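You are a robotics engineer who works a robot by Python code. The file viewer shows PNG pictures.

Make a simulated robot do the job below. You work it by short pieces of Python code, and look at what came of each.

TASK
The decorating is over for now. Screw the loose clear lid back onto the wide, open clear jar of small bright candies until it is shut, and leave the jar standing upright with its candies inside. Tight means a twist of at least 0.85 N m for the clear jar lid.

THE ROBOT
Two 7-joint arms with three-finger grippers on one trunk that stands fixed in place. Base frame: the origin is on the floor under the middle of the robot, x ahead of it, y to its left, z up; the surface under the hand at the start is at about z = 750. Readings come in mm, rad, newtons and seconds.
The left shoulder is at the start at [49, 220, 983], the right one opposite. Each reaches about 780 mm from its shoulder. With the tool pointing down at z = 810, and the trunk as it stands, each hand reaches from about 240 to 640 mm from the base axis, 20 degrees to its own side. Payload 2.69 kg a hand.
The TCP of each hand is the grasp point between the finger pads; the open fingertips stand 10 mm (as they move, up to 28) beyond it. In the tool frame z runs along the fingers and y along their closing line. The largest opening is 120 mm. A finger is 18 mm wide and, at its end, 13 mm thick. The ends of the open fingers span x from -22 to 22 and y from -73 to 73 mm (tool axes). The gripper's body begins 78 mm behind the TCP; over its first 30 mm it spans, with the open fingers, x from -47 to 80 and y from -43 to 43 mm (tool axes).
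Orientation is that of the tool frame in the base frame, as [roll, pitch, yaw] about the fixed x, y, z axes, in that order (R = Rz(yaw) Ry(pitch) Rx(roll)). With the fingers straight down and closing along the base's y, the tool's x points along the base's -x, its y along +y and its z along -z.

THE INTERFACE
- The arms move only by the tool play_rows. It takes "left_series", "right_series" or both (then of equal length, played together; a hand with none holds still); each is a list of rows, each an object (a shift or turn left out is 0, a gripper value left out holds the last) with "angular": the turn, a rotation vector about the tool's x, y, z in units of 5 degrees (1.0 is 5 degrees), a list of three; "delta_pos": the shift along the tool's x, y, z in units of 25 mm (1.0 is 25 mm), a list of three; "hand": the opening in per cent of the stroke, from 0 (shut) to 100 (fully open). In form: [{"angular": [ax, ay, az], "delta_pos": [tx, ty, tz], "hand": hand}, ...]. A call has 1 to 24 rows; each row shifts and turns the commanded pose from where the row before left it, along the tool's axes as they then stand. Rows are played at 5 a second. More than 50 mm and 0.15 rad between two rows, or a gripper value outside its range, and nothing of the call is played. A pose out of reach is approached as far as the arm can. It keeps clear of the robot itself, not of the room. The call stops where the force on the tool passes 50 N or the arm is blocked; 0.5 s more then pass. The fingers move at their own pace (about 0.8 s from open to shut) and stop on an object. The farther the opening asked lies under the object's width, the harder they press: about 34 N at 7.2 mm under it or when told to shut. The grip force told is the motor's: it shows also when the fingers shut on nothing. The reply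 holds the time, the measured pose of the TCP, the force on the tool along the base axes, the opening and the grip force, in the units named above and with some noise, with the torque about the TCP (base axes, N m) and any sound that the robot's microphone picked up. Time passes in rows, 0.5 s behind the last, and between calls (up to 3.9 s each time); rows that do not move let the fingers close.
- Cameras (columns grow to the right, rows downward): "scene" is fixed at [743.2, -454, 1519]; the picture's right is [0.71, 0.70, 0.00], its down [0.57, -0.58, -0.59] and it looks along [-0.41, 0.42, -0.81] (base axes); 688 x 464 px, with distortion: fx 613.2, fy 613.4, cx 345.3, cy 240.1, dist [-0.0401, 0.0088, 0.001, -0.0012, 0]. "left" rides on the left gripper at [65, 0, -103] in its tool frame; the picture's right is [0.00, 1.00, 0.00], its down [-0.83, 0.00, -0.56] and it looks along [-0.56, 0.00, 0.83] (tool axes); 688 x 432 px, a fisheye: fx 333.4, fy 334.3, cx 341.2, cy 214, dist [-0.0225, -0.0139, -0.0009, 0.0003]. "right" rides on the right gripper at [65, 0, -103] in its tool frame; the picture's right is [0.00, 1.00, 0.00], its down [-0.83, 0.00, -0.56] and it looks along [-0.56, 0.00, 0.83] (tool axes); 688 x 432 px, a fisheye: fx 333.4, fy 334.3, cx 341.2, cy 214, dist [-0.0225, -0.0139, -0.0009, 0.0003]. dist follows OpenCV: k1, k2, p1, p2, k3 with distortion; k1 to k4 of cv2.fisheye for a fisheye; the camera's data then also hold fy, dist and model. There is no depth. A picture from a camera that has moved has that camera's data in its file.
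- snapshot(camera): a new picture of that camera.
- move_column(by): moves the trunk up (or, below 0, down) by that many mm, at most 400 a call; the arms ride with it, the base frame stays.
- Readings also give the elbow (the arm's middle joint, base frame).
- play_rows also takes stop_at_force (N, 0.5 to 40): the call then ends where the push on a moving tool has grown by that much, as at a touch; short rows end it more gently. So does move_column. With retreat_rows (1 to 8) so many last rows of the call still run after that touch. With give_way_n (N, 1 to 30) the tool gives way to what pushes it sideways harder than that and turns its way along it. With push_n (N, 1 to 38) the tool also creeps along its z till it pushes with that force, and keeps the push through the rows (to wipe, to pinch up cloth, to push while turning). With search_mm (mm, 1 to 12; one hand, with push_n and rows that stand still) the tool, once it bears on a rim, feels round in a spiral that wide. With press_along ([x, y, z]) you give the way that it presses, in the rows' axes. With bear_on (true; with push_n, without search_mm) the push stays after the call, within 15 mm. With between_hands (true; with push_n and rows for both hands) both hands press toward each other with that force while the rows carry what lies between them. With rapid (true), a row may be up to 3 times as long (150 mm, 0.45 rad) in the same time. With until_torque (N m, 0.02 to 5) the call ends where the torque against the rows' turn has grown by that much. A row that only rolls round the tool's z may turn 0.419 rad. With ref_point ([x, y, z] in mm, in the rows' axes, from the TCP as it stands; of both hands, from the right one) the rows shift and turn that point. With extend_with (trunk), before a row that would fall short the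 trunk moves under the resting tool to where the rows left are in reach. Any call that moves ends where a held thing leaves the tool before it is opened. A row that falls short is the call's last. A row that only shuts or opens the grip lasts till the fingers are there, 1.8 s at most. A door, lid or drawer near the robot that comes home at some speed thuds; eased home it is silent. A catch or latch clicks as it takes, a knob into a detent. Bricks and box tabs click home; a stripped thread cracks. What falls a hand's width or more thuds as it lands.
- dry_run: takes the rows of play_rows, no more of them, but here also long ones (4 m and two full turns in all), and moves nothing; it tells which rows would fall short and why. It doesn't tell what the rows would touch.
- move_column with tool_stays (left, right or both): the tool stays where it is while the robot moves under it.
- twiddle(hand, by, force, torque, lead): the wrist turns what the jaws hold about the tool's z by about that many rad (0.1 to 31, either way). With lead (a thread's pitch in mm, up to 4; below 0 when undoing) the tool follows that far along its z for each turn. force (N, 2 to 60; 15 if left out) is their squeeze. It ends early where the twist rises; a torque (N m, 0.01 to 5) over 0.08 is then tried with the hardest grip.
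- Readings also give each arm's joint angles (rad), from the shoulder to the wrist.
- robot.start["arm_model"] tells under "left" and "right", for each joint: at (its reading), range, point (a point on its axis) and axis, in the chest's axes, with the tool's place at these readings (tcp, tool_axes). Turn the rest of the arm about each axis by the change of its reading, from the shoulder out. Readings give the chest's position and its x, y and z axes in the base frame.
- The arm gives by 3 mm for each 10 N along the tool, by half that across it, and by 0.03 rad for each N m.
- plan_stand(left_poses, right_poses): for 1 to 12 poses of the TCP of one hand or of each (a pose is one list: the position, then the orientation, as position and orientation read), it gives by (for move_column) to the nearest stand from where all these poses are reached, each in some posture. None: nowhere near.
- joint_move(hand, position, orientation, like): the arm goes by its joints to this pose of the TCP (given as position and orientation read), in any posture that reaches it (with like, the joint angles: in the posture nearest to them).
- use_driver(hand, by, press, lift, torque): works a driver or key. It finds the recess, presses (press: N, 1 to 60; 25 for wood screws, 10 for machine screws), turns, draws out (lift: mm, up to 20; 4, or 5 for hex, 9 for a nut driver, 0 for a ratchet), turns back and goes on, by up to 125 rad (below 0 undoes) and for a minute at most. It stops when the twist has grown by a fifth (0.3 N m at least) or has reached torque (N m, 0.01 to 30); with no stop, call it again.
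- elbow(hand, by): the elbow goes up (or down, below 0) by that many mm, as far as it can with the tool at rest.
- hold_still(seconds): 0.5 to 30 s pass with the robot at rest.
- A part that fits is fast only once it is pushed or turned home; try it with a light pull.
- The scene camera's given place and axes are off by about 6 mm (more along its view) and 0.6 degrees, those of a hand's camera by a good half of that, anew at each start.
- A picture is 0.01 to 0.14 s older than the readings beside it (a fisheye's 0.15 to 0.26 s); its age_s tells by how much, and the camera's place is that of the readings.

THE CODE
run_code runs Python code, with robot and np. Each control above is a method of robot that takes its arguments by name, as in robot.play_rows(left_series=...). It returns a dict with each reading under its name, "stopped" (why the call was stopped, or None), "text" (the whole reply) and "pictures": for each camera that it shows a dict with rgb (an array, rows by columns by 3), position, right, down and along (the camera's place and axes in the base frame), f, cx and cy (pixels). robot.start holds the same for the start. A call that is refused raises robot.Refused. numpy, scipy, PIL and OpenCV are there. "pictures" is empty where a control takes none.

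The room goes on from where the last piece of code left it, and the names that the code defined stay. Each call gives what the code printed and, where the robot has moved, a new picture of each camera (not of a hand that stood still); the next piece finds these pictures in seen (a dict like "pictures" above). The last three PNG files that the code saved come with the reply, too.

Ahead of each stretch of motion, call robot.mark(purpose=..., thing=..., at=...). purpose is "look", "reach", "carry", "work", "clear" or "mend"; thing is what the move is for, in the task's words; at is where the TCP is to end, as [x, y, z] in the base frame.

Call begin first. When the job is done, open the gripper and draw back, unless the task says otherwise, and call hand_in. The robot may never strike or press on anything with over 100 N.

Request:
begin()

```text
The code runs in /workdir/runs/start0.
time_s: 0.0
left_position: [449.6, 131.4, 993.7]
left_orientation: [3.141, -0.002, -3.141]
left_contact_force: [1.1, 0.1, 0.3]
left_torque: [0.01, 0.03, 0.0]
left_gripper_width: 119.8
left_finger_force: 0.0
left_joint angles: [2.96, 0.309, 0.841, 1.363, -0.644, -1.531, 0.686]
left_elbow: [230.2, 286.2, 1199.9]
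right_position: [316.8, -254.0, 1043.9]
right_orientation: [3.141, 0.001, 3.141]
right_contact_force: [0.4, 1.1, -0.1]
right_torque: [-0.02, 0.03, 0.01]
right_gripper_width: 120.0
right_finger_force: 0.1
right_joint angles: [2.96, 0.942, 1.391, 1.815, -0.86, -1.993, 0.981]
right_elbow: [169.0, -441.0, 1134.2]
trunk travel left (down, up): [-353.0, 85.0]
chest position: [31.3, 1.0, 991.4]
chest axes: [[0.9041, 0.0002, -0.4274], [-0.0002, 1.0, 0.0], [0.4274, 0.0001, 0.9041]]
at 0 s; pictures: scene, right, left
```

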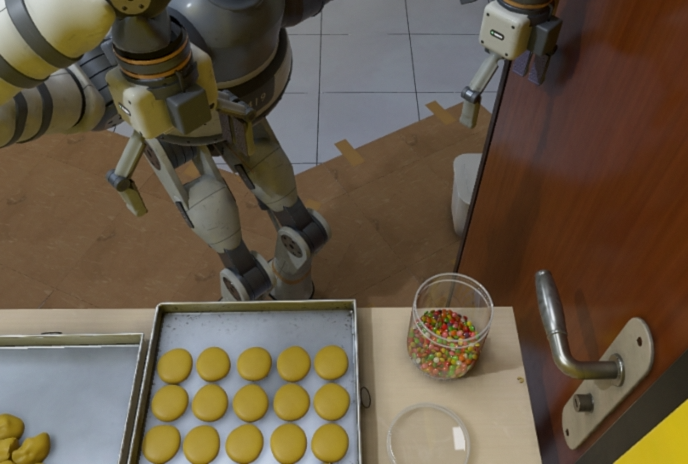

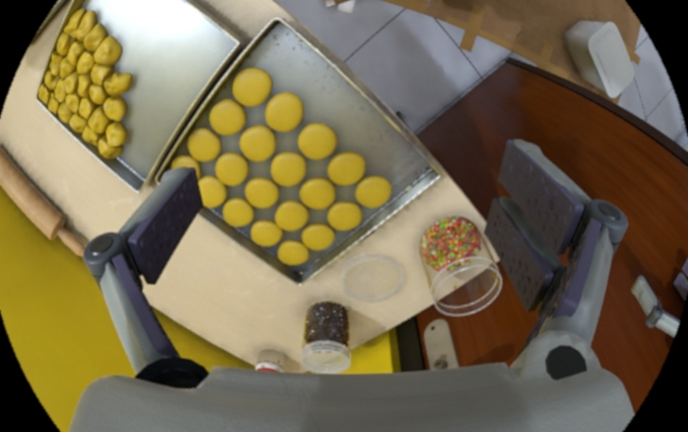

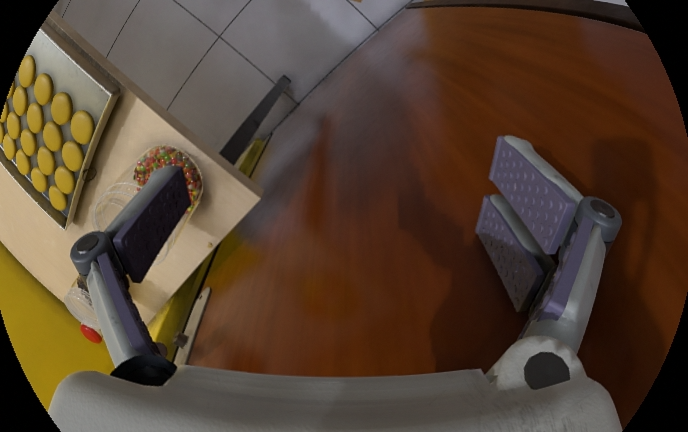

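```python
import numpy as np, cv2, json
from PIL import Image
S=robot.start
print(S.keys())
for k,v in S.items():
    if k not in('pictures','text'): print(k,v)
for c,p in S['pictures'].items():
    print(c,{k:v for k,v in p.items() if k!='rgb'})
def crop(p,box,s,name):
    im=Image.fromarray(p['rgb']).crop(box); im=im.resize((im.width*s,im.height*s),Image.BICUBIC); im.save(name)
P0=S['pictures']
crop(P0['scene'],(340,240,580,464),5,'a.png')
crop(P0['right'],(280,190,540,400),5,'b.png')
crop(P0['left'],(40,110,280,360),5,'c.png')
```

```text
dict_keys(['stopped', 'text', 'time_s', 'left_position', 'left_orientation', 'left_contact_force', 'left_torque', 'left_gripper_width', 'left_finger_force', 'left_joint angles', 'left_elbow', 'right_position', 'right_orientation', 'right_contact_force', 'right_torque', 'right_gripper_width', 'right_finger_force', 'right_joint angles', 'right_elbow', 'trunk travel left (down, up)', 'chest position', 'chest axes', 'pictures', 'arm_model'])
stopped None
time_s 0.0
left_position [449.6, 131.4, 993.7]
left_orientation [3.141, -0.002, -3.141]
left_contact_force [1.1, 0.1, 0.3]
left_torque [0.01, 0.03, 0.0]
left_gripper_width 119.8
left_finger_force 0.0
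left_joint angles [2.96, 0.309, 0.841, 1.363, -0.644, -1.531, 0.686]
left_elbow [230.2, 286.2, 1199.9]
right_position [316.8, -254.0, 1043.9]
right_orientation [3.141, 0.001, 3.141]
right_contact_force [0.4, 1.1, -0.1]
right_torque [-0.02, 0.03, 0.01]
right_gripper_width 120.0
right_finger_force 0.1
right_joint angles [2.96, 0.942, 1.391, 1.815, -0.86, -1.993, 0.981]
right_elbow [169.0, -441.0, 1134.2]
trunk travel left (down, up) [-353.0, 85.0]
chest position [31.3, 1.0, 991.4]
chest axes [[0.9041, 0.0002, -0.4274], [-0.0002, 1.0, 0.0], [0.4274, 0.0001, 0.9041]]
arm_model {'left': {'at': [2.96008, 0.30892, 0.84177, 1.36328, -0.6435, -1.52996, 0.68609], 'range': [[-1.15192, 2.96706], [-0.40143, 2.56563], [-2.56563, 2.56563], [0.03491, 2.51327], [-2.86234, 2.86234], [-2.00713, 2.00713], [-3.00197, 3.00197]], 'point': [[20.0, 154.2, 0.0], [20.0, 220.2, 0.0], [35.0, 246.8, 81.9], [89.8, 288.6, 275.8], [152.2, 246.8, 326.4], [283.2, 131.2, 380.0], [306.7, 131.1, 330.3]], 'axis': [[0.0, -1.0, 0.0], [-0.9836, 0.0, 0.1806], [-0.172, -0.304, -0.937], [0.6969, 0.6347, -0.3339], [-0.7167, 0.6326, -0.2936], [-0.5725, -0.7741, -0.2703], [-0.4273, 0.0002, 0.9041]], 'slides': [False, False, False, False, False, False, False], 'tcp': [377.3, 131.1, 180.8], 'tool_axes': [[-0.9041, -0.0005, -0.4273], [-0.0003, 1.0, -0.0004], [0.4273, -0.0002, -0.9041]]}, 'right': {'at': [2.96008, 0.94248, 1.39173, 1.81567, -0.86027, -1.99404, 0.98], 'range': [[-1.15192, 2.96706], [-0.40143, 2.56563], [-2.56563, 2.56563], [0.03491, 2.51327], [-2.86234, 2.86234], [-2.00713, 2.00713], [-3.00197, 3.00197]], 'point': [[20.0, -154.2, 0.0], [20.0, -220.2, 0.0], [29.3, -290.9, 50.5], [59.9, -439.4, 189.6], [89.4, -392.6, 261.2], [141.3, -254.1, 368.8], [164.8, -254.1, 319.0]], 'axis': [[0.0, -1.0, 0.0], [0.9836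, 0.0, -0.1806], [0.1061, -0.809, 0.5781], [-0.9418, 0.1047, 0.3194], [0.2837, 0.7572, 0.5883], [0.7509, -0.557, 0.3548], [0.4273, 0.0, -0.9041]], 'slides': [False, False, False, False, False, False, False], 'tcp': [235.5, -254.1, 169.5], 'tool_axes': [[-0.9041, 0.0, -0.4273], [-0.0001, 1.0, 0.0], [0.4273, 0.0, -0.9041]]}}
scene {'position': array([ 743.2, -454. , 1519. ]), 'right': array([0.7123, 0.7018, 0.    ]), 'down': array([ 0.5682, -0.5767, -0.587 ]), 'along': array([-0.412 ,  0.4181, -0.8096]), 'f': 613.2, 'cx': 345.3, 'cy': 240.1, 'fy': 613.4, 'dist': array([-0.0401,  0.0088,  0.001 , -0.0012,  0.    ]), 'model': 'radial', 'age_s': 0.066}
right {'position': array([ 252.3, -255.7, 1146.8]), 'right': array([-4.3e-03,  1.0e+00,  4.0e-04]), 'down': array([0.8314, 0.0034, 0.5556]), 'along': array([ 0.5556,  0.0027, -0.8314]), 'f': 333.4, 'cx': 341.2, 'cy': 214.0, 'fy': 334.3, 'dist': array([-0.0225, -0.0139, -0.0009,  0.0003]), 'model': 'fisheye', 'age_s': 0.193}
left {'position': array([ 384.9,  130. , 1096.8]), 'right': array([0.0043, 1.    , 0.001 ]), 'down': array([ 0.8317, -0.0042,  0.5553]), 'along': array([ 0.5553, -0.0016, -0.8317]), 'f': 333.4, 'cx': 341.2, 'cy': 214.0, 'fy': 334.3, 'dist': array([-0.0225, -0.0139, -0.0009,  0.0003]), 'model': 'fisheye', 'age_s': 0.207}
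at 0 s; pictures: a.png, b.png, c.png
```

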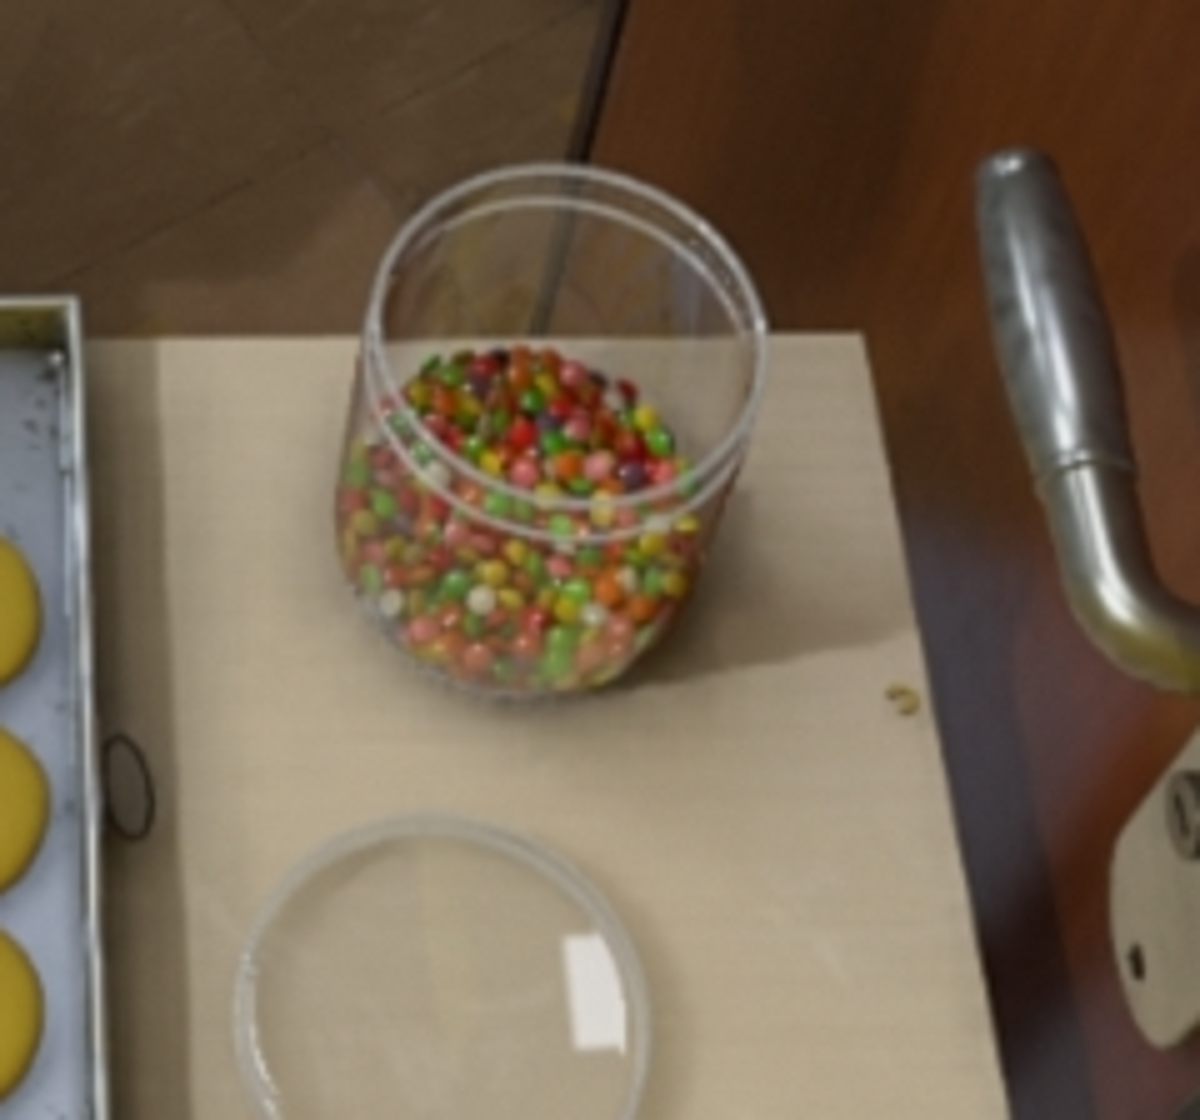

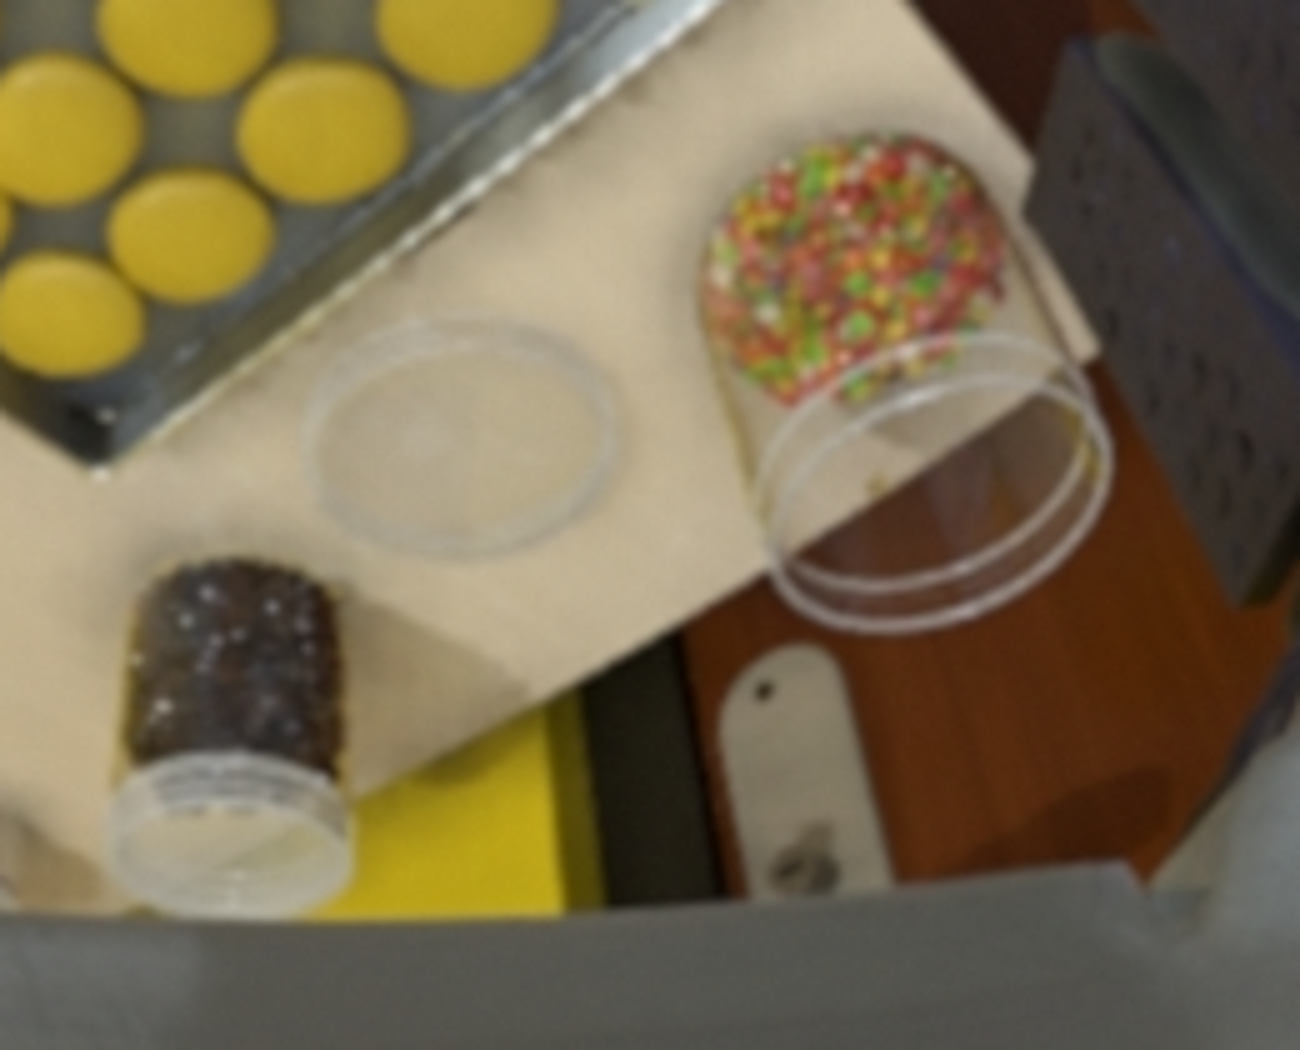

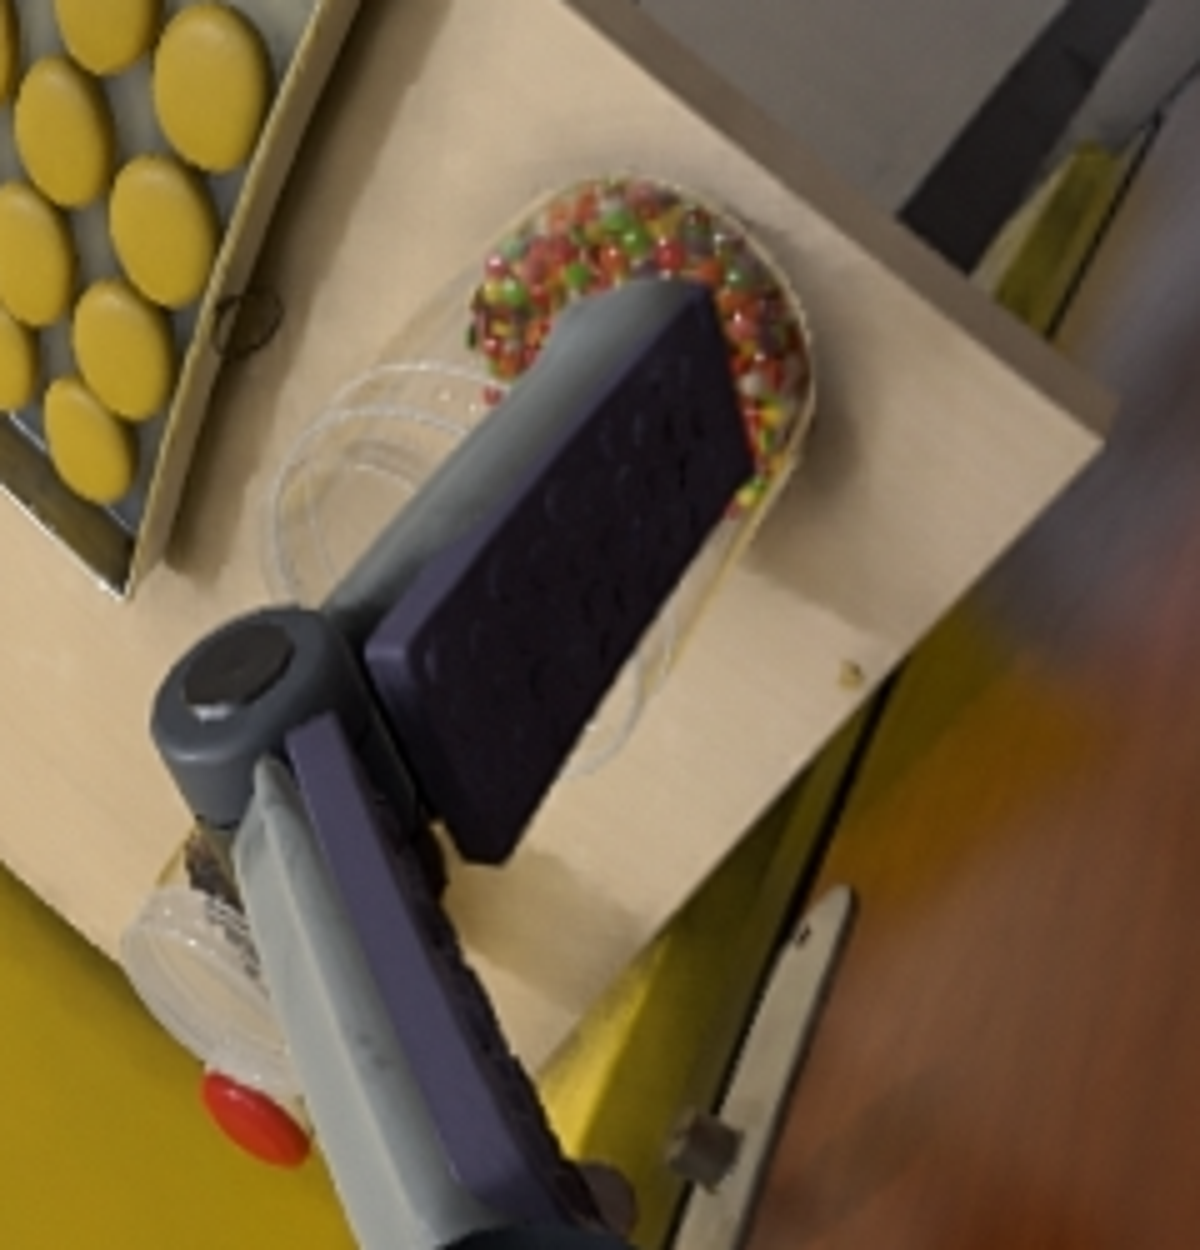

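```python
from scipy.spatial.transform import Rotation as Rot
from scipy.optimize import least_squares
def Kof(p): return np.array([[p['f'],0,p['cx']],[0,p['fy'],p['cy']],[0,0,1.]])
def Rof(p): return np.array([p['right'],p['down'],p['along']],float)
def proj(p,X):
    X=np.atleast_2d(np.array(X,float)); C=(X-p['position'])@Rof(p).T
    d=np.array(p['dist'],float)
    if p['model']=='fisheye':
        r=np.hypot(C[:,0],C[:,1]); th=np.arctan2(r,C[:,2])
        td=th*(1+d[0]*th**2+d[1]*th**4+d[2]*th**6+d[3]*th**8)
        s=td/np.maximum(r,1e-9)
        return np.c_[p['f']*C[:,0]*s+p['cx'],p['fy']*C[:,1]*s+p['cy']]
    return cv2.projectPoints(C,np.zeros(3),np.zeros(3),Kof(p),d)[0][:,0]
def ray(p,uv):
    uv=np.array(uv,float).reshape(-1,1,2); d=np.array(p['dist'],float)
    if p['model']=='fisheye': n=cv2.fisheye.undistortPoints(uv,Kof(p),d)[:,0]
    else: n=cv2.undistortPoints(uv,Kof(p),d)[:,0]
    v=np.c_[n,np.ones(len(n))]@Rof(p); return v/np.linalg.norm(v,axis=1,keepdims=True)
def onz(p,uv,z):
    v=ray(p,uv); return p['position']+v*((z-p['position'][2])/v[:,2])[:,None]
def tri(*obs):
    A=np.zeros((3,3));b=np.zeros(3)
    for p,uv in obs:
        v=ray(p,uv)[0];M=np.eye(3)-np.outer(v,v);A+=M;b+=M@p['position']
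    X=np.linalg.solve(A,b)
    return X.round(1),[ (proj(p,X)[0]-uv).round(1) for p,uv in obs]
np.set_printoptions(suppress=True,precision=3,linewidth=160)
sc,rc,lc=P0['scene'],P0['right'],P0['left']
A=lambda x,y:np.array([340+(x+.5)/5-.5,240+(y+.5)/5-.5])
B=lambda x,y:np.array([280+(x+.5)/5-.5,190+(y+.5)/5-.5])
C=lambda x,y:np.array([40+(x+.5)/5-.5,110+(y+.5)/5-.5])
print('corner',tri((sc,A(862,333)),(lc,C(1104,441))))
print('crumb',tri((sc,A(902,698)),(lc,C(850,675)),(rc,B(878,485))))
print('screw',tri((sc,A(1136,962)),(lc,C(803,937)),(rc,B(765,691))))
print('knob',tri((sc,(582,402)),(lc,C(705,1150)),(rc,B(805,868))))
print('tray corner', tri((lc,C(122,597)),(rc,B(98,474))))
def circ(c,r,n=360):
    t=np.linspace(0,2*np.pi,n); return np.c_[c[0]+r*np.cos(t),c[1]+r*np.sin(t),np.full(n,c[2])]
def fitc(obs,x0):
    def f(x):
        out=[]
        for p,uv in obs:
            q=proj(p,circ(x[:3],x[3],2000))
            out+= [np.min(np.linalg.norm(q-u,axis=1)) for u in uv]
        return np.array(out)
    r=least_squares(f,x0,diff_step=1e-4); return r.x,r.fun
rim_s=[A(*u) for u in [(560,168),(372,330),(762,335),(570,505),(450,200),(680,210),(440,455),(700,468)]]
rim_r=[B(*u) for u in [(890,628),(1108,460),(775,545),(1000,380),(900,402),(1020,590),(810,605),(1075,400)]]
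print('rim',fitc([(sc,rim_s),(rc,rim_r)],[570,-110,860,45]))
lid_s=[A(*u) for u in [(430,815),(236,1010),(650,1020),(300,870),(570,870),(255,1110),(635,1110)]]
lid_r=[B(*u) for u in [(620,430),(303,450),(450,558),(570,520),(350,525)]]
print('lid',fitc([(sc,lid_s),(rc,lid_r)],[620,-190,765,45]))
print(onz(sc,[(512,307),(541,463),(356,307),(0,310)],750))
```

```text
corner (array([601. ,  29.6, 741.8]), [array([-3.3,  0.2]), array([2.3, 2.8])])
crumb (array([673.8, -54.4, 748.8]), [array([-2.8, -3.3]), array([3.5, 2.9]), array([-3.2, -0.2])])
screw (array([758.3, -85.7, 775.9]), [array([-3.3, -3.2]), array([3.4, 2.7]), array([-3.1, -0.1])])
knob (array([750. , -88. , 863.5]), [array([-3.3, -3.2]), array([3.6, 1.5]), array([-3.1,  0.8])])
tray corner (array([ 621.8, -318.6,  785.9]), [array([-0.3,  1.3]), array([ 0.2, -1.4])])
rim (array([571.816, -86.147, 855.673,  48.328]), array([1.494, 1.988, 1.569, 1.441, 1.654, 2.202, 2.446, 0.42 , 1.344, 3.389, 3.426, 0.465, 1.825, 3.075, 1.196, 1.616]))
lid (array([ 646.306, -206.427,  752.231,   52.055]), array([0.797, 0.508, 0.86 , 1.312, 1.433, 2.102, 0.825, 3.071, 1.782, 1.442, 2.467, 0.911]))
[[ 606.459   27.038  750.   ]
 [ 762.601 -129.067  750.   ]
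 [ 446.057 -130.559  750.   ]
 [  83.856 -495.572  750.   ]]
at 0 s; pictures: none, as the robot has not moved
```

```python
def snap(cam,n=1):
    ps=[robot.snapshot(camera=cam) for i in range(n)]
    p=dict(ps[-1]['pictures'][cam])
    p['rgb']=np.mean([q['pictures'][cam]['rgb'].astype(float) for q in ps],0).round().astype(np.uint8)
    for k in('position','right','down','along'): p[k]=np.mean([q['pictures'][cam][k] for q in ps],0)
    return p,ps[-1]
sc,r_=snap('scene',4); print(r_['text'])
rc,r_=snap('right',4); lc,r_=snap('left',4); print(r_['text'])
for p in(sc,rc,lc): print(p['position'],p['along'])
crop(sc,(0,0,688,464),2,'a.png');crop(rc,(0,0,688,432),2,'b.png');crop(lc,(0,0,688,432),2,'c.png')
```

```text
taken
taken
[ 743.2 -454.  1519. ] [-0.412  0.418 -0.81 ]
[ 252.3 -255.7 1146.8] [ 0.556  0.003 -0.831]
[ 384.9  130.  1096.8] [ 0.555 -0.002 -0.832]
at 0 s; pictures: a.png, b.png, c.png
```

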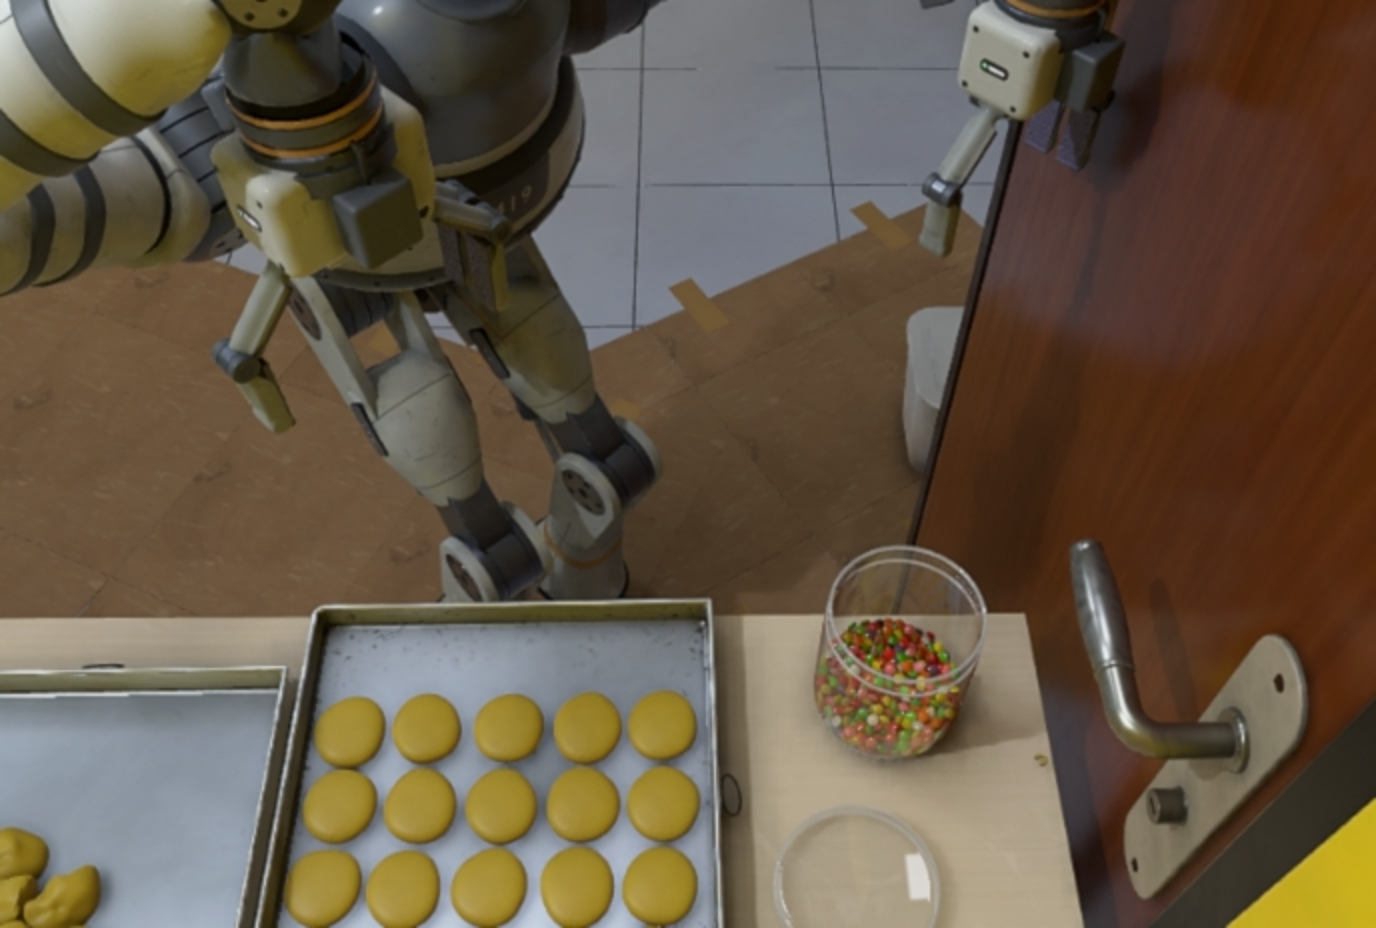

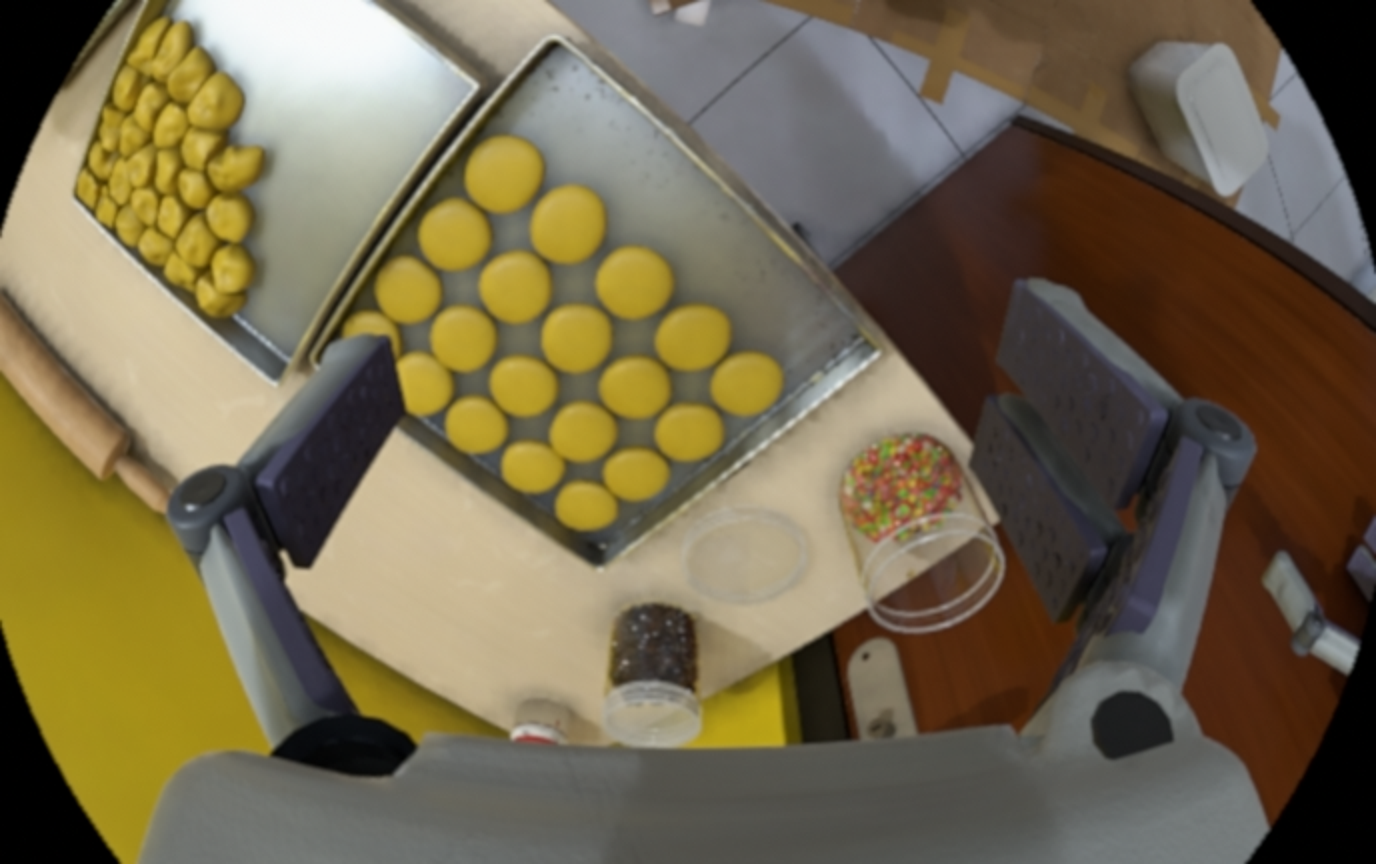

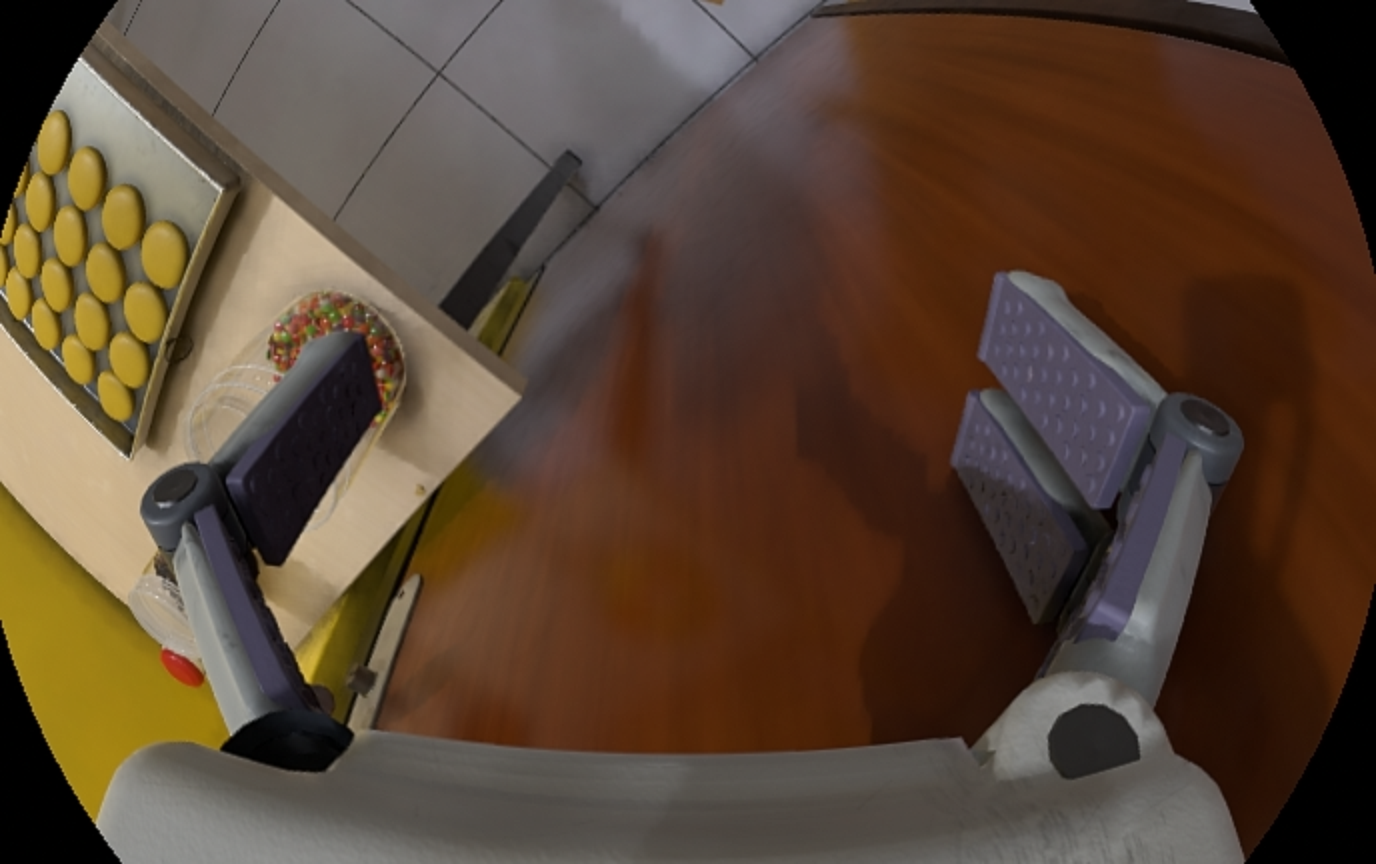

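```python
from scipy import ndimage as ndi
H=lambda x,y:np.array([(x+.5)/2-.5,(y+.5)/2-.5])
cs={(0,0):(350,732),(0,1):(426,728),(0,2):(508,727),(0,3):(587,727),(0,4):(662,724),(1,0):(339,805),(1,1):(419,805),(1,2):(500,805),(1,3):(582,804),(1,4):(663,802),(2,0):(322,887),(2,1):(402,889),(2,2):(488,886),(2,3):(577,886),(2,4):(660,885)}
cr={(0,0):(504,173),(0,1):(568,223),(0,2):(634,282),(0,3):(693,336),(0,4):(746,383),(1,0):(454,234),(1,1):(515,286),(1,2):(576,338),(1,3):(634,387),(1,4):(689,432),(2,0):(408,289),(2,1):(463,338),(2,2):(523,386),(2,3):(582,431),(2,4):(636,474),(3,2):(476,425),(3,3):(532,466),(3,4):(586,505)}
cl={(0,4):(165,254),(0,3):(122,216),(0,2):(87,177),(0,1):(54,142),(1,4):(145,312),(1,3):(104,273),(1,2):(69,235),(1,1):(40,201),(2,4):(128,360),(2,3):(92,321),(2,2):(56,285),(2,1):(26,250),(3,4):(115,396),(3,3):(78,359),(3,2):(46,324)}
feat={}
for k in set(cs)|set(cr)|set(cl):
    o={}
    if k in cs:o['scene']=H(*cs[k])
    if k in cr:o['right']=H(*cr[k])
    if k in cl:o['left']=H(*cl[k])
    feat[k]=o
feat['corner']={'scene':A(862,333),'left':C(1104,441)}
feat['crumb']={'scene':A(902,698),'left':C(850,675),'right':B(878,485)}
feat['screw']={'scene':A(1136,962),'left':C(803,937),'right':B(765,691)}
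feat['tc1']={'left':C(122,597),'right':B(98,474)}
feat['tc2']={'scene':H(710,600),'right':H(880,352)}
cams={'scene':sc,'right':rc,'left':lc}
for k,o in feat.items(): print(k,tri(*[(cams[c],u) for c,u in o.items()]))
def adj(p,x):
    q=dict(p);R=Rot.from_rotvec(x[3:6]).as_matrix()
    q['position']=p['position']+x[:3]
    for k in('right','down','along'):q[k]=R@p[k]
    return q
keys=list(feat);X0=np.array([tri(*[(cams[c],u) for c,u in feat[k].items()])[0] for k in keys])
names=['scene','right','left']
def res(x):
    cc={n:adj(cams[n],x[6*i:6*i+6]) for i,n in enumerate(names)}
    X=x[19:].reshape(-1,3);out=[]
    for k,Xi in zip(keys,X):
        for c,u in feat[k].items(): out+=list((proj(cc[c],Xi)[0]-u)/0.4)
        if isinstance(k,tuple): out.append((Xi[2]-x[18])/0.7)
        if k=='corner': out.append((Xi[2]-750)/3)
    out+=list(x[0:3]/4)+list(x[3:6]/0.007)
    for i in(1,2): out+=list(x[6*i:6*i+3]/2.2)+list(x[6*i+3:6*i+6]/0.004)
    return np.array(out)
r=least_squares(res,np.r_[np.zeros(18),760,X0.ravel()],x_scale='jac')
print(r.cost,len(r.fun),r.x[:18].reshape(3,6),r.x[18])
for k,X in zip(keys,r.x[19:].reshape(-1,3)):
    if not isinstance(k,tuple):print(k,X)
xadj=r.x[:18].reshape(3,6)
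sc2,rc2,lc2=[adj(cams[n],xadj[i]) for i,n in enumerate(names)]
print('rim',fitc([(sc2,rim_s),(rc2,rim_r)],[570,-90,860,45]))
print('lid',fitc([(sc2,lid_s),(rc2,lid_r)],[640,-200,765,45]))
```

```text
(0, 1) (array([ 363.6, -328.8,  754.7]), [array([-2.5, -4.7]), array([-3.1, -0.5]), array([2.7, 3.2])])
(2, 4) (array([ 552.5, -293.7,  757. ]), [array([-3.2, -4.5]), array([-3.2, -0.4]), array([3.4, 3.4])])
(1, 2) (array([ 441.4, -329.1,  755.8]), [array([-2.5, -4.7]), array([-3.2, -0.8]), array([2.9, 3.5])])
(0, 4) (array([ 475.9, -215.7,  755. ]), [array([-2.6, -3.9]), array([-2.9, -0.7]), array([3. , 3.6])])
(3, 4) (array([ 574. , -326.7,  766.2]), [array([ 0.2, -1.1]), array([-0.2,  1. ])])
(2, 1) (array([ 439.6, -407.6,  755.8]), [array([-2.6, -4.9]), array([-3.2, -0.8]), array([2.8, 3.2])])
(0, 2) (array([ 403. , -289.4,  754.6]), [array([-2.3, -4.4]), array([-3.1, -0.9]), array([2.7, 3.6])])
(2, 2) (array([ 477.3, -368.9,  756.5]), [array([-2.4, -4.3]), array([-2.9, -0.7]), array([2.7, 3. ])])
(1, 0) (array([ 370. , -403.3,  746. ]), [array([ 0.5, -0.1]), array([-0.4, -0.2])])
(3, 2) (array([ 501.2, -399.9,  766.7]), [array([ 0.3, -1.6]), array([-0.3,  1.4])])
(1, 3) (array([ 478.9, -291.8,  756.2]), [array([-2.9, -4.4]), array([-3. , -0.5]), array([3.1, 3.4])])
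(0, 0) (array([ 332.1, -366.7,  743.9]), [array([ 0.7, -0.1]), array([-0.7, -0.3])])
(1, 1) (array([ 404. , -366.2,  755. ]), [array([-2.4, -4.4]), array([-2.9, -0.7]), array([2.6, 3. ])])
(0, 3) (array([ 440.8, -252.4,  755.8]), [array([-2.8, -4.6]), array([-3.3, -0.5]), array([3.2, 3.6])])
(2, 0) (array([ 406.6, -442.9,  746. ]), [array([ 0.7, -0.1]), array([-0.5, -0.2])])
(1, 4) (array([ 515.5, -254.2,  756. ]), [array([-2.9, -4.1]), array([-2.9, -0.5]), array([3.1, 3.4])])
(2, 3) (array([ 515.7, -330.3,  754.8]), [array([-3.2, -4.2]), array([-2.7, -0.6]), array([3. , 3.3])])
(3, 3) (array([ 537.2, -363.4,  766.6]), [array([ 0.2, -1.3]), array([-0.2,  1.1])])
corner (array([601. ,  29.6, 741.8]), [array([-3.3,  0.2]), array([2.3, 2.8])])
crumb (array([673.8, -54.4, 748.8]), [array([-2.8, -3.3]), array([3.5, 2.9]), array([-3.2, -0.2])])
screw (array([758.3, -85.7, 775.9]), [array([-3.3, -3.2]), array([3.4, 2.7]), array([-3.1, -0.1])])
tc1 (array([ 621.8, -318.6,  785.9]), [array([-0.3,  1.3]), array([ 0.2, -1.4])])
tc2 (array([ 443.7, -128.2,  768.5]), [array([ 1.3, -1.3]), array([-1.9, -0.5])])
15.386877459151851 157 [[-4.094  0.89  -1.881  0.003  0.009 -0.001]
 [-0.775 -1.536  1.124 -0.002  0.003 -0.002]
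 [ 2.014  1.267 -0.398  0.001 -0.002  0.005]] 758.9105500657655
corner [595.229  32.244 749.709]
crumb [669.266 -53.654 751.917]
screw [753.297 -84.654 778.26 ]
tc1 [ 629.726 -323.575  778.602]
tc2 [ 437.329 -131.674  779.355]
rim (array([564.091, -88.854, 862.714,  47.588]), array([0.049, 0.837, 0.124, 0.401, 1.026, 0.37 , 0.93 , 0.462, 0.393, 0.628, 0.858, 0.153, 0.315, 1.057, 0.742, 0.164]))
lid (array([ 637.213, -207.365,  760.495,   51.451]), array([0.292, 0.215, 0.175, 0.979, 0.227, 0.999, 0.627, 0.855, 0.027, 0.641, 0.649, 0.58 ]))
at 0 s; pictures: none, as the robot has not moved
```

```python
print('door bottom left cam',onz(lc2,[H(812,15),H(755,60),H(598,208),H(545,265)],0))
print('door bottom right cam',onz(rc2,[H(1015,120),H(963,158),H(835,268)],0))
def zat(p,uv,xy):
    v=ray(p,uv)[0];o=p['position'];t=((np.array(xy)-o[:2])@v[:2])/(v[:2]@v[:2]);return o+t*v
print('top screw',zat(sc2,H(1280,682),(753.3,-84.7)))
hb=zat(sc2,H(1238,740),(753.3,-84.7));print('handle base',hb)
print('knob',zat(sc2,H(1178,804),(753.3,-84.7)))
print('handle',onz(sc2,[H(1170,740),H(1130,725),H(1112,665),H(1095,590),H(1086,545),H(1073,590),H(1122,590),H(1092,665),H(1132,665),H(1110,725)],hb[2]))
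print('dark jar top',tri((rc2,B(232,860)),(lc2,C(215,1000))), onz(rc2,[B(232,620)],750))
print('red',tri((rc2,H(535,752)),(lc2,C(255,1120))))
crop(sc,(375,392,485,464),10,'a.png');crop(rc,(330,243,415,312),12,'b.png');crop(sc,(395,262,505,392),9,'c.png')
```

```text
door bottom left cam [[ 339.352  337.257    0.   ]
 [ 422.406  247.793    0.   ]
 [ 676.155   -8.905    0.   ]
 [ 776.974 -108.058    0.   ]]
door bottom right cam [[337.571 346.746   0.   ]
 [426.178 247.473   0.   ]
 [658.016  22.025   0.   ]]
top screw [ 750.745  -84.619 1016.598]
handle base [752.845 -84.683 957.496]
knob [750.455 -84.612 870.26 ]
handle [[ 728.418 -108.279  957.496]
 [ 709.679 -115.229  957.496]
 [ 684.614  -93.028  957.496]
 [ 653.124  -61.111  957.496]
 [ 633.436  -40.166  957.496]
 [ 644.646  -69.367  957.496]
 [ 663.544  -50.966  957.496]
 [ 677.201 -100.223  957.496]
 [ 692.036  -85.825  957.496]
 [ 702.482 -122.197  957.496]]
dark jar top (array([ 731.7, -281.5,  857.8]), [array([ 0.1, -0.9]), array([-0.1,  0.9])]) [[ 737.573 -285.245  750.   ]]
red (array([ 900.8, -416.9,  800.8]), [array([ 0.1, -0.6]), array([-0.1,  0.6])])
at 0 s; pictures: a.png, b.png, c.png
```

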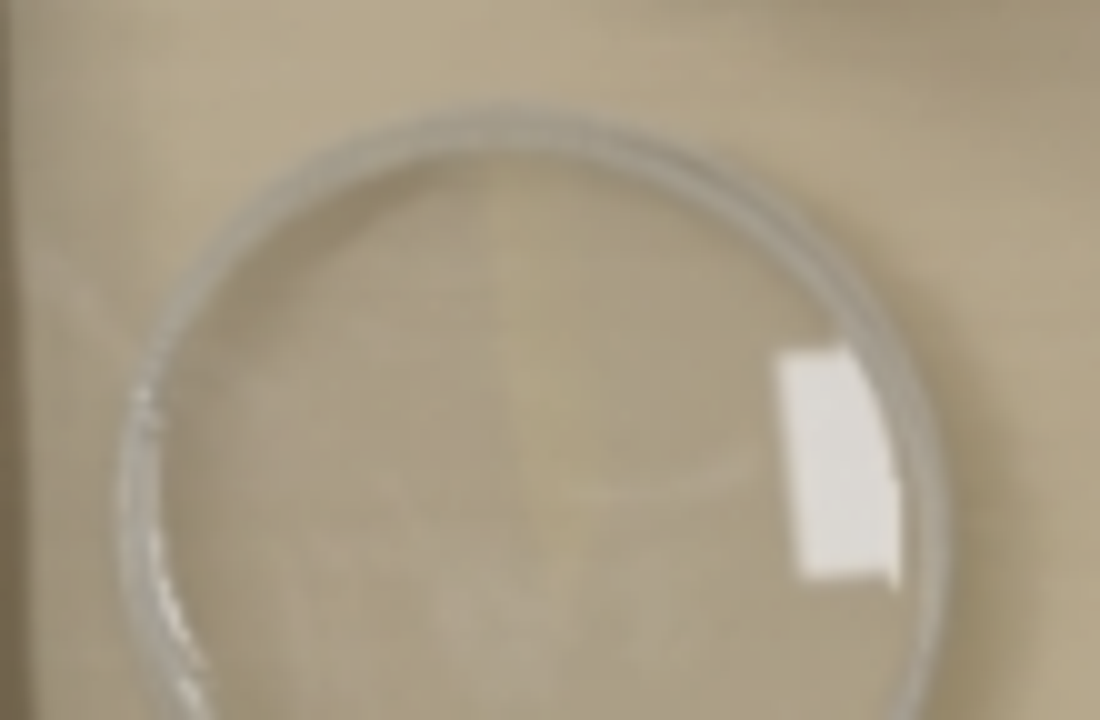

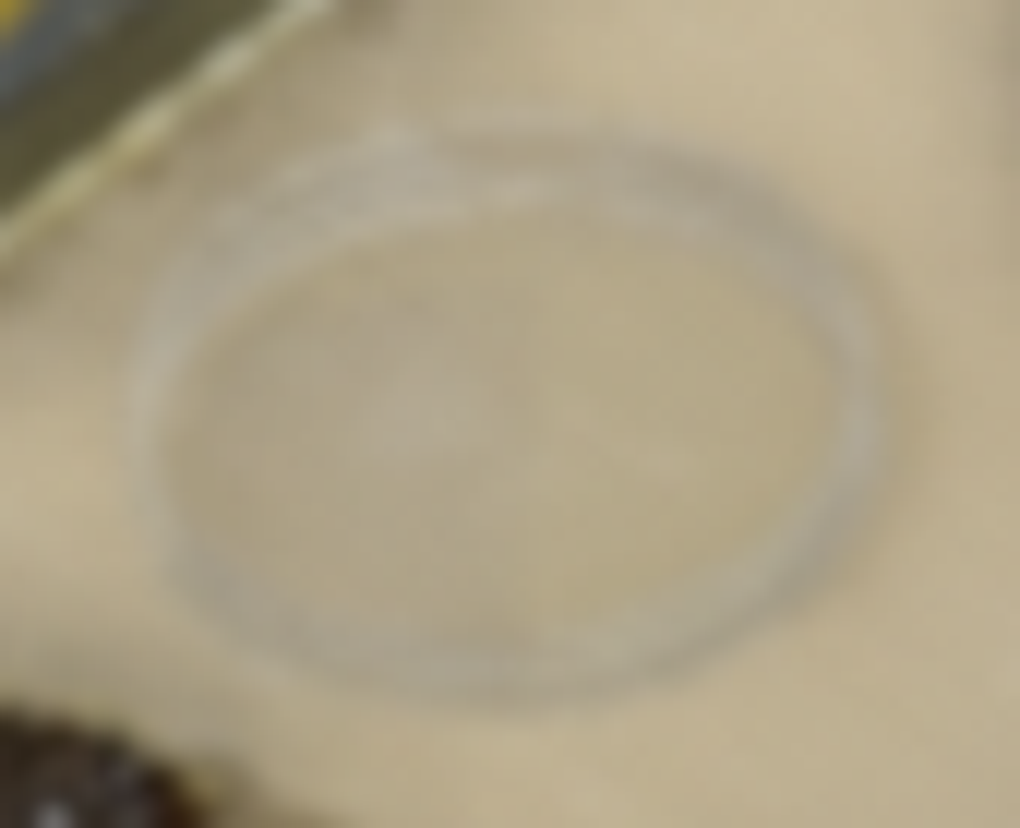

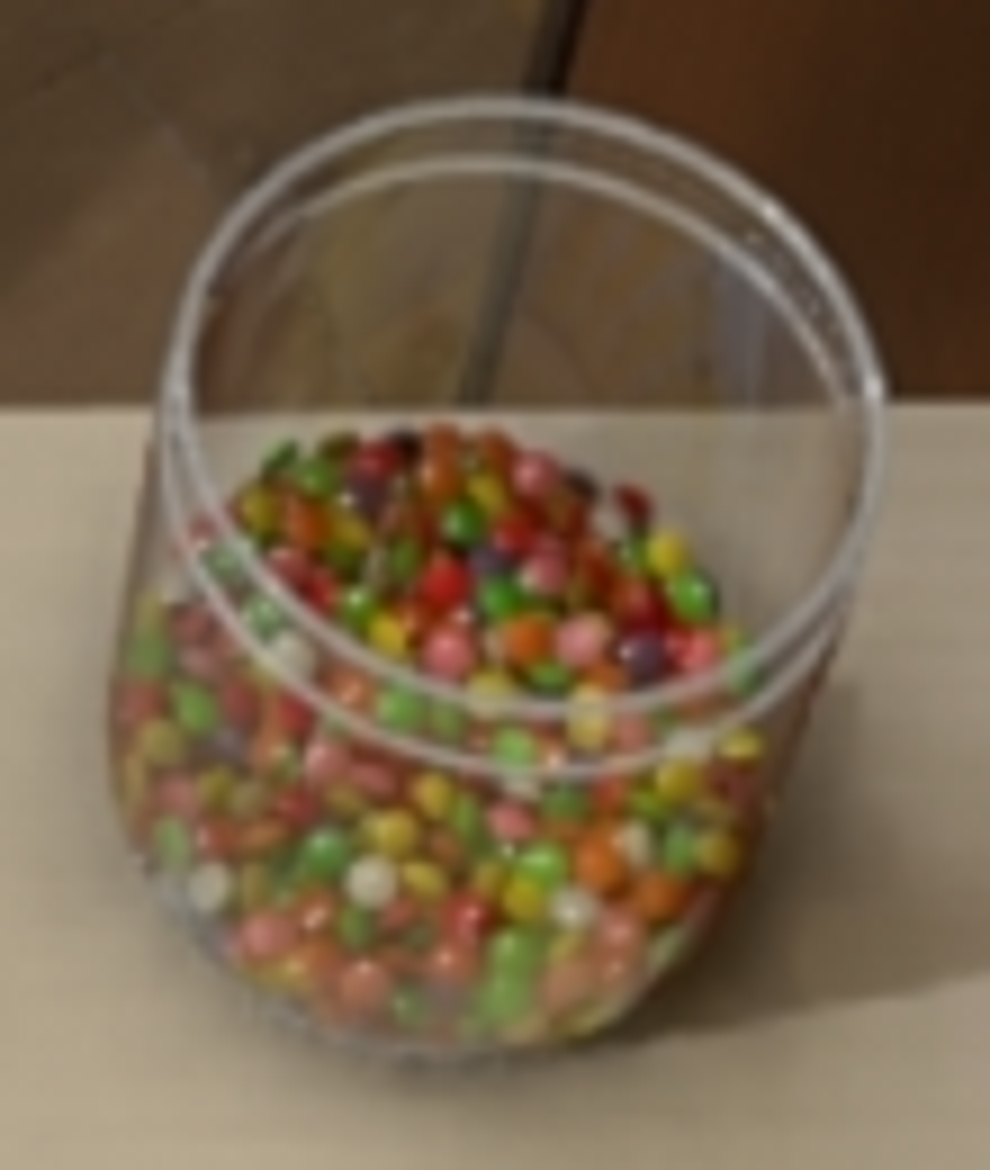

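```python
def over(p,box,s,curves,name,gain=None):
    a=p['rgb']
    im=Image.fromarray(a).crop(box); im=np.array(im.resize((im.width*s,im.height*s),Image.BICUBIC))
    if gain:
        m=np.median(im.reshape(-1,3),0); im=np.clip((im-m)*gain+128,0,255).astype(np.uint8)
    cols=[(255,0,0),(0,255,0),(0,80,255),(255,0,255),(0,255,255),(255,255,0)]
    for i,X in enumerate(curves):
        q=(proj(p,X)-box[:2]+.5)*s-.5
        for u in q: cv2.circle(im,(int(round(u[0])),int(round(u[1]))),1,cols[i%6],-1)
    Image.fromarray(im).save(name)
L=(637.2,-207.4);J=(564.1,-88.9)
lcs=[circ((*L,750),50.5,120),circ((*L,762),50.5,120)]
over(sc2,(375,392,485,464),10,lcs,'a.png',3);over(rc2,(330,243,415,312),12,lcs,'b.png',4)
over(sc2,(395,262,505,392),9,[circ((*J,862.7),47.5,120),circ((*J,851),47.5,120),circ((*J,840),50.5,120),circ((*J,760),50.5,120),circ((*J,750),45,120)],'c.png')
```

```text
at 0 s; pictures: a.png, b.png, c.png
```

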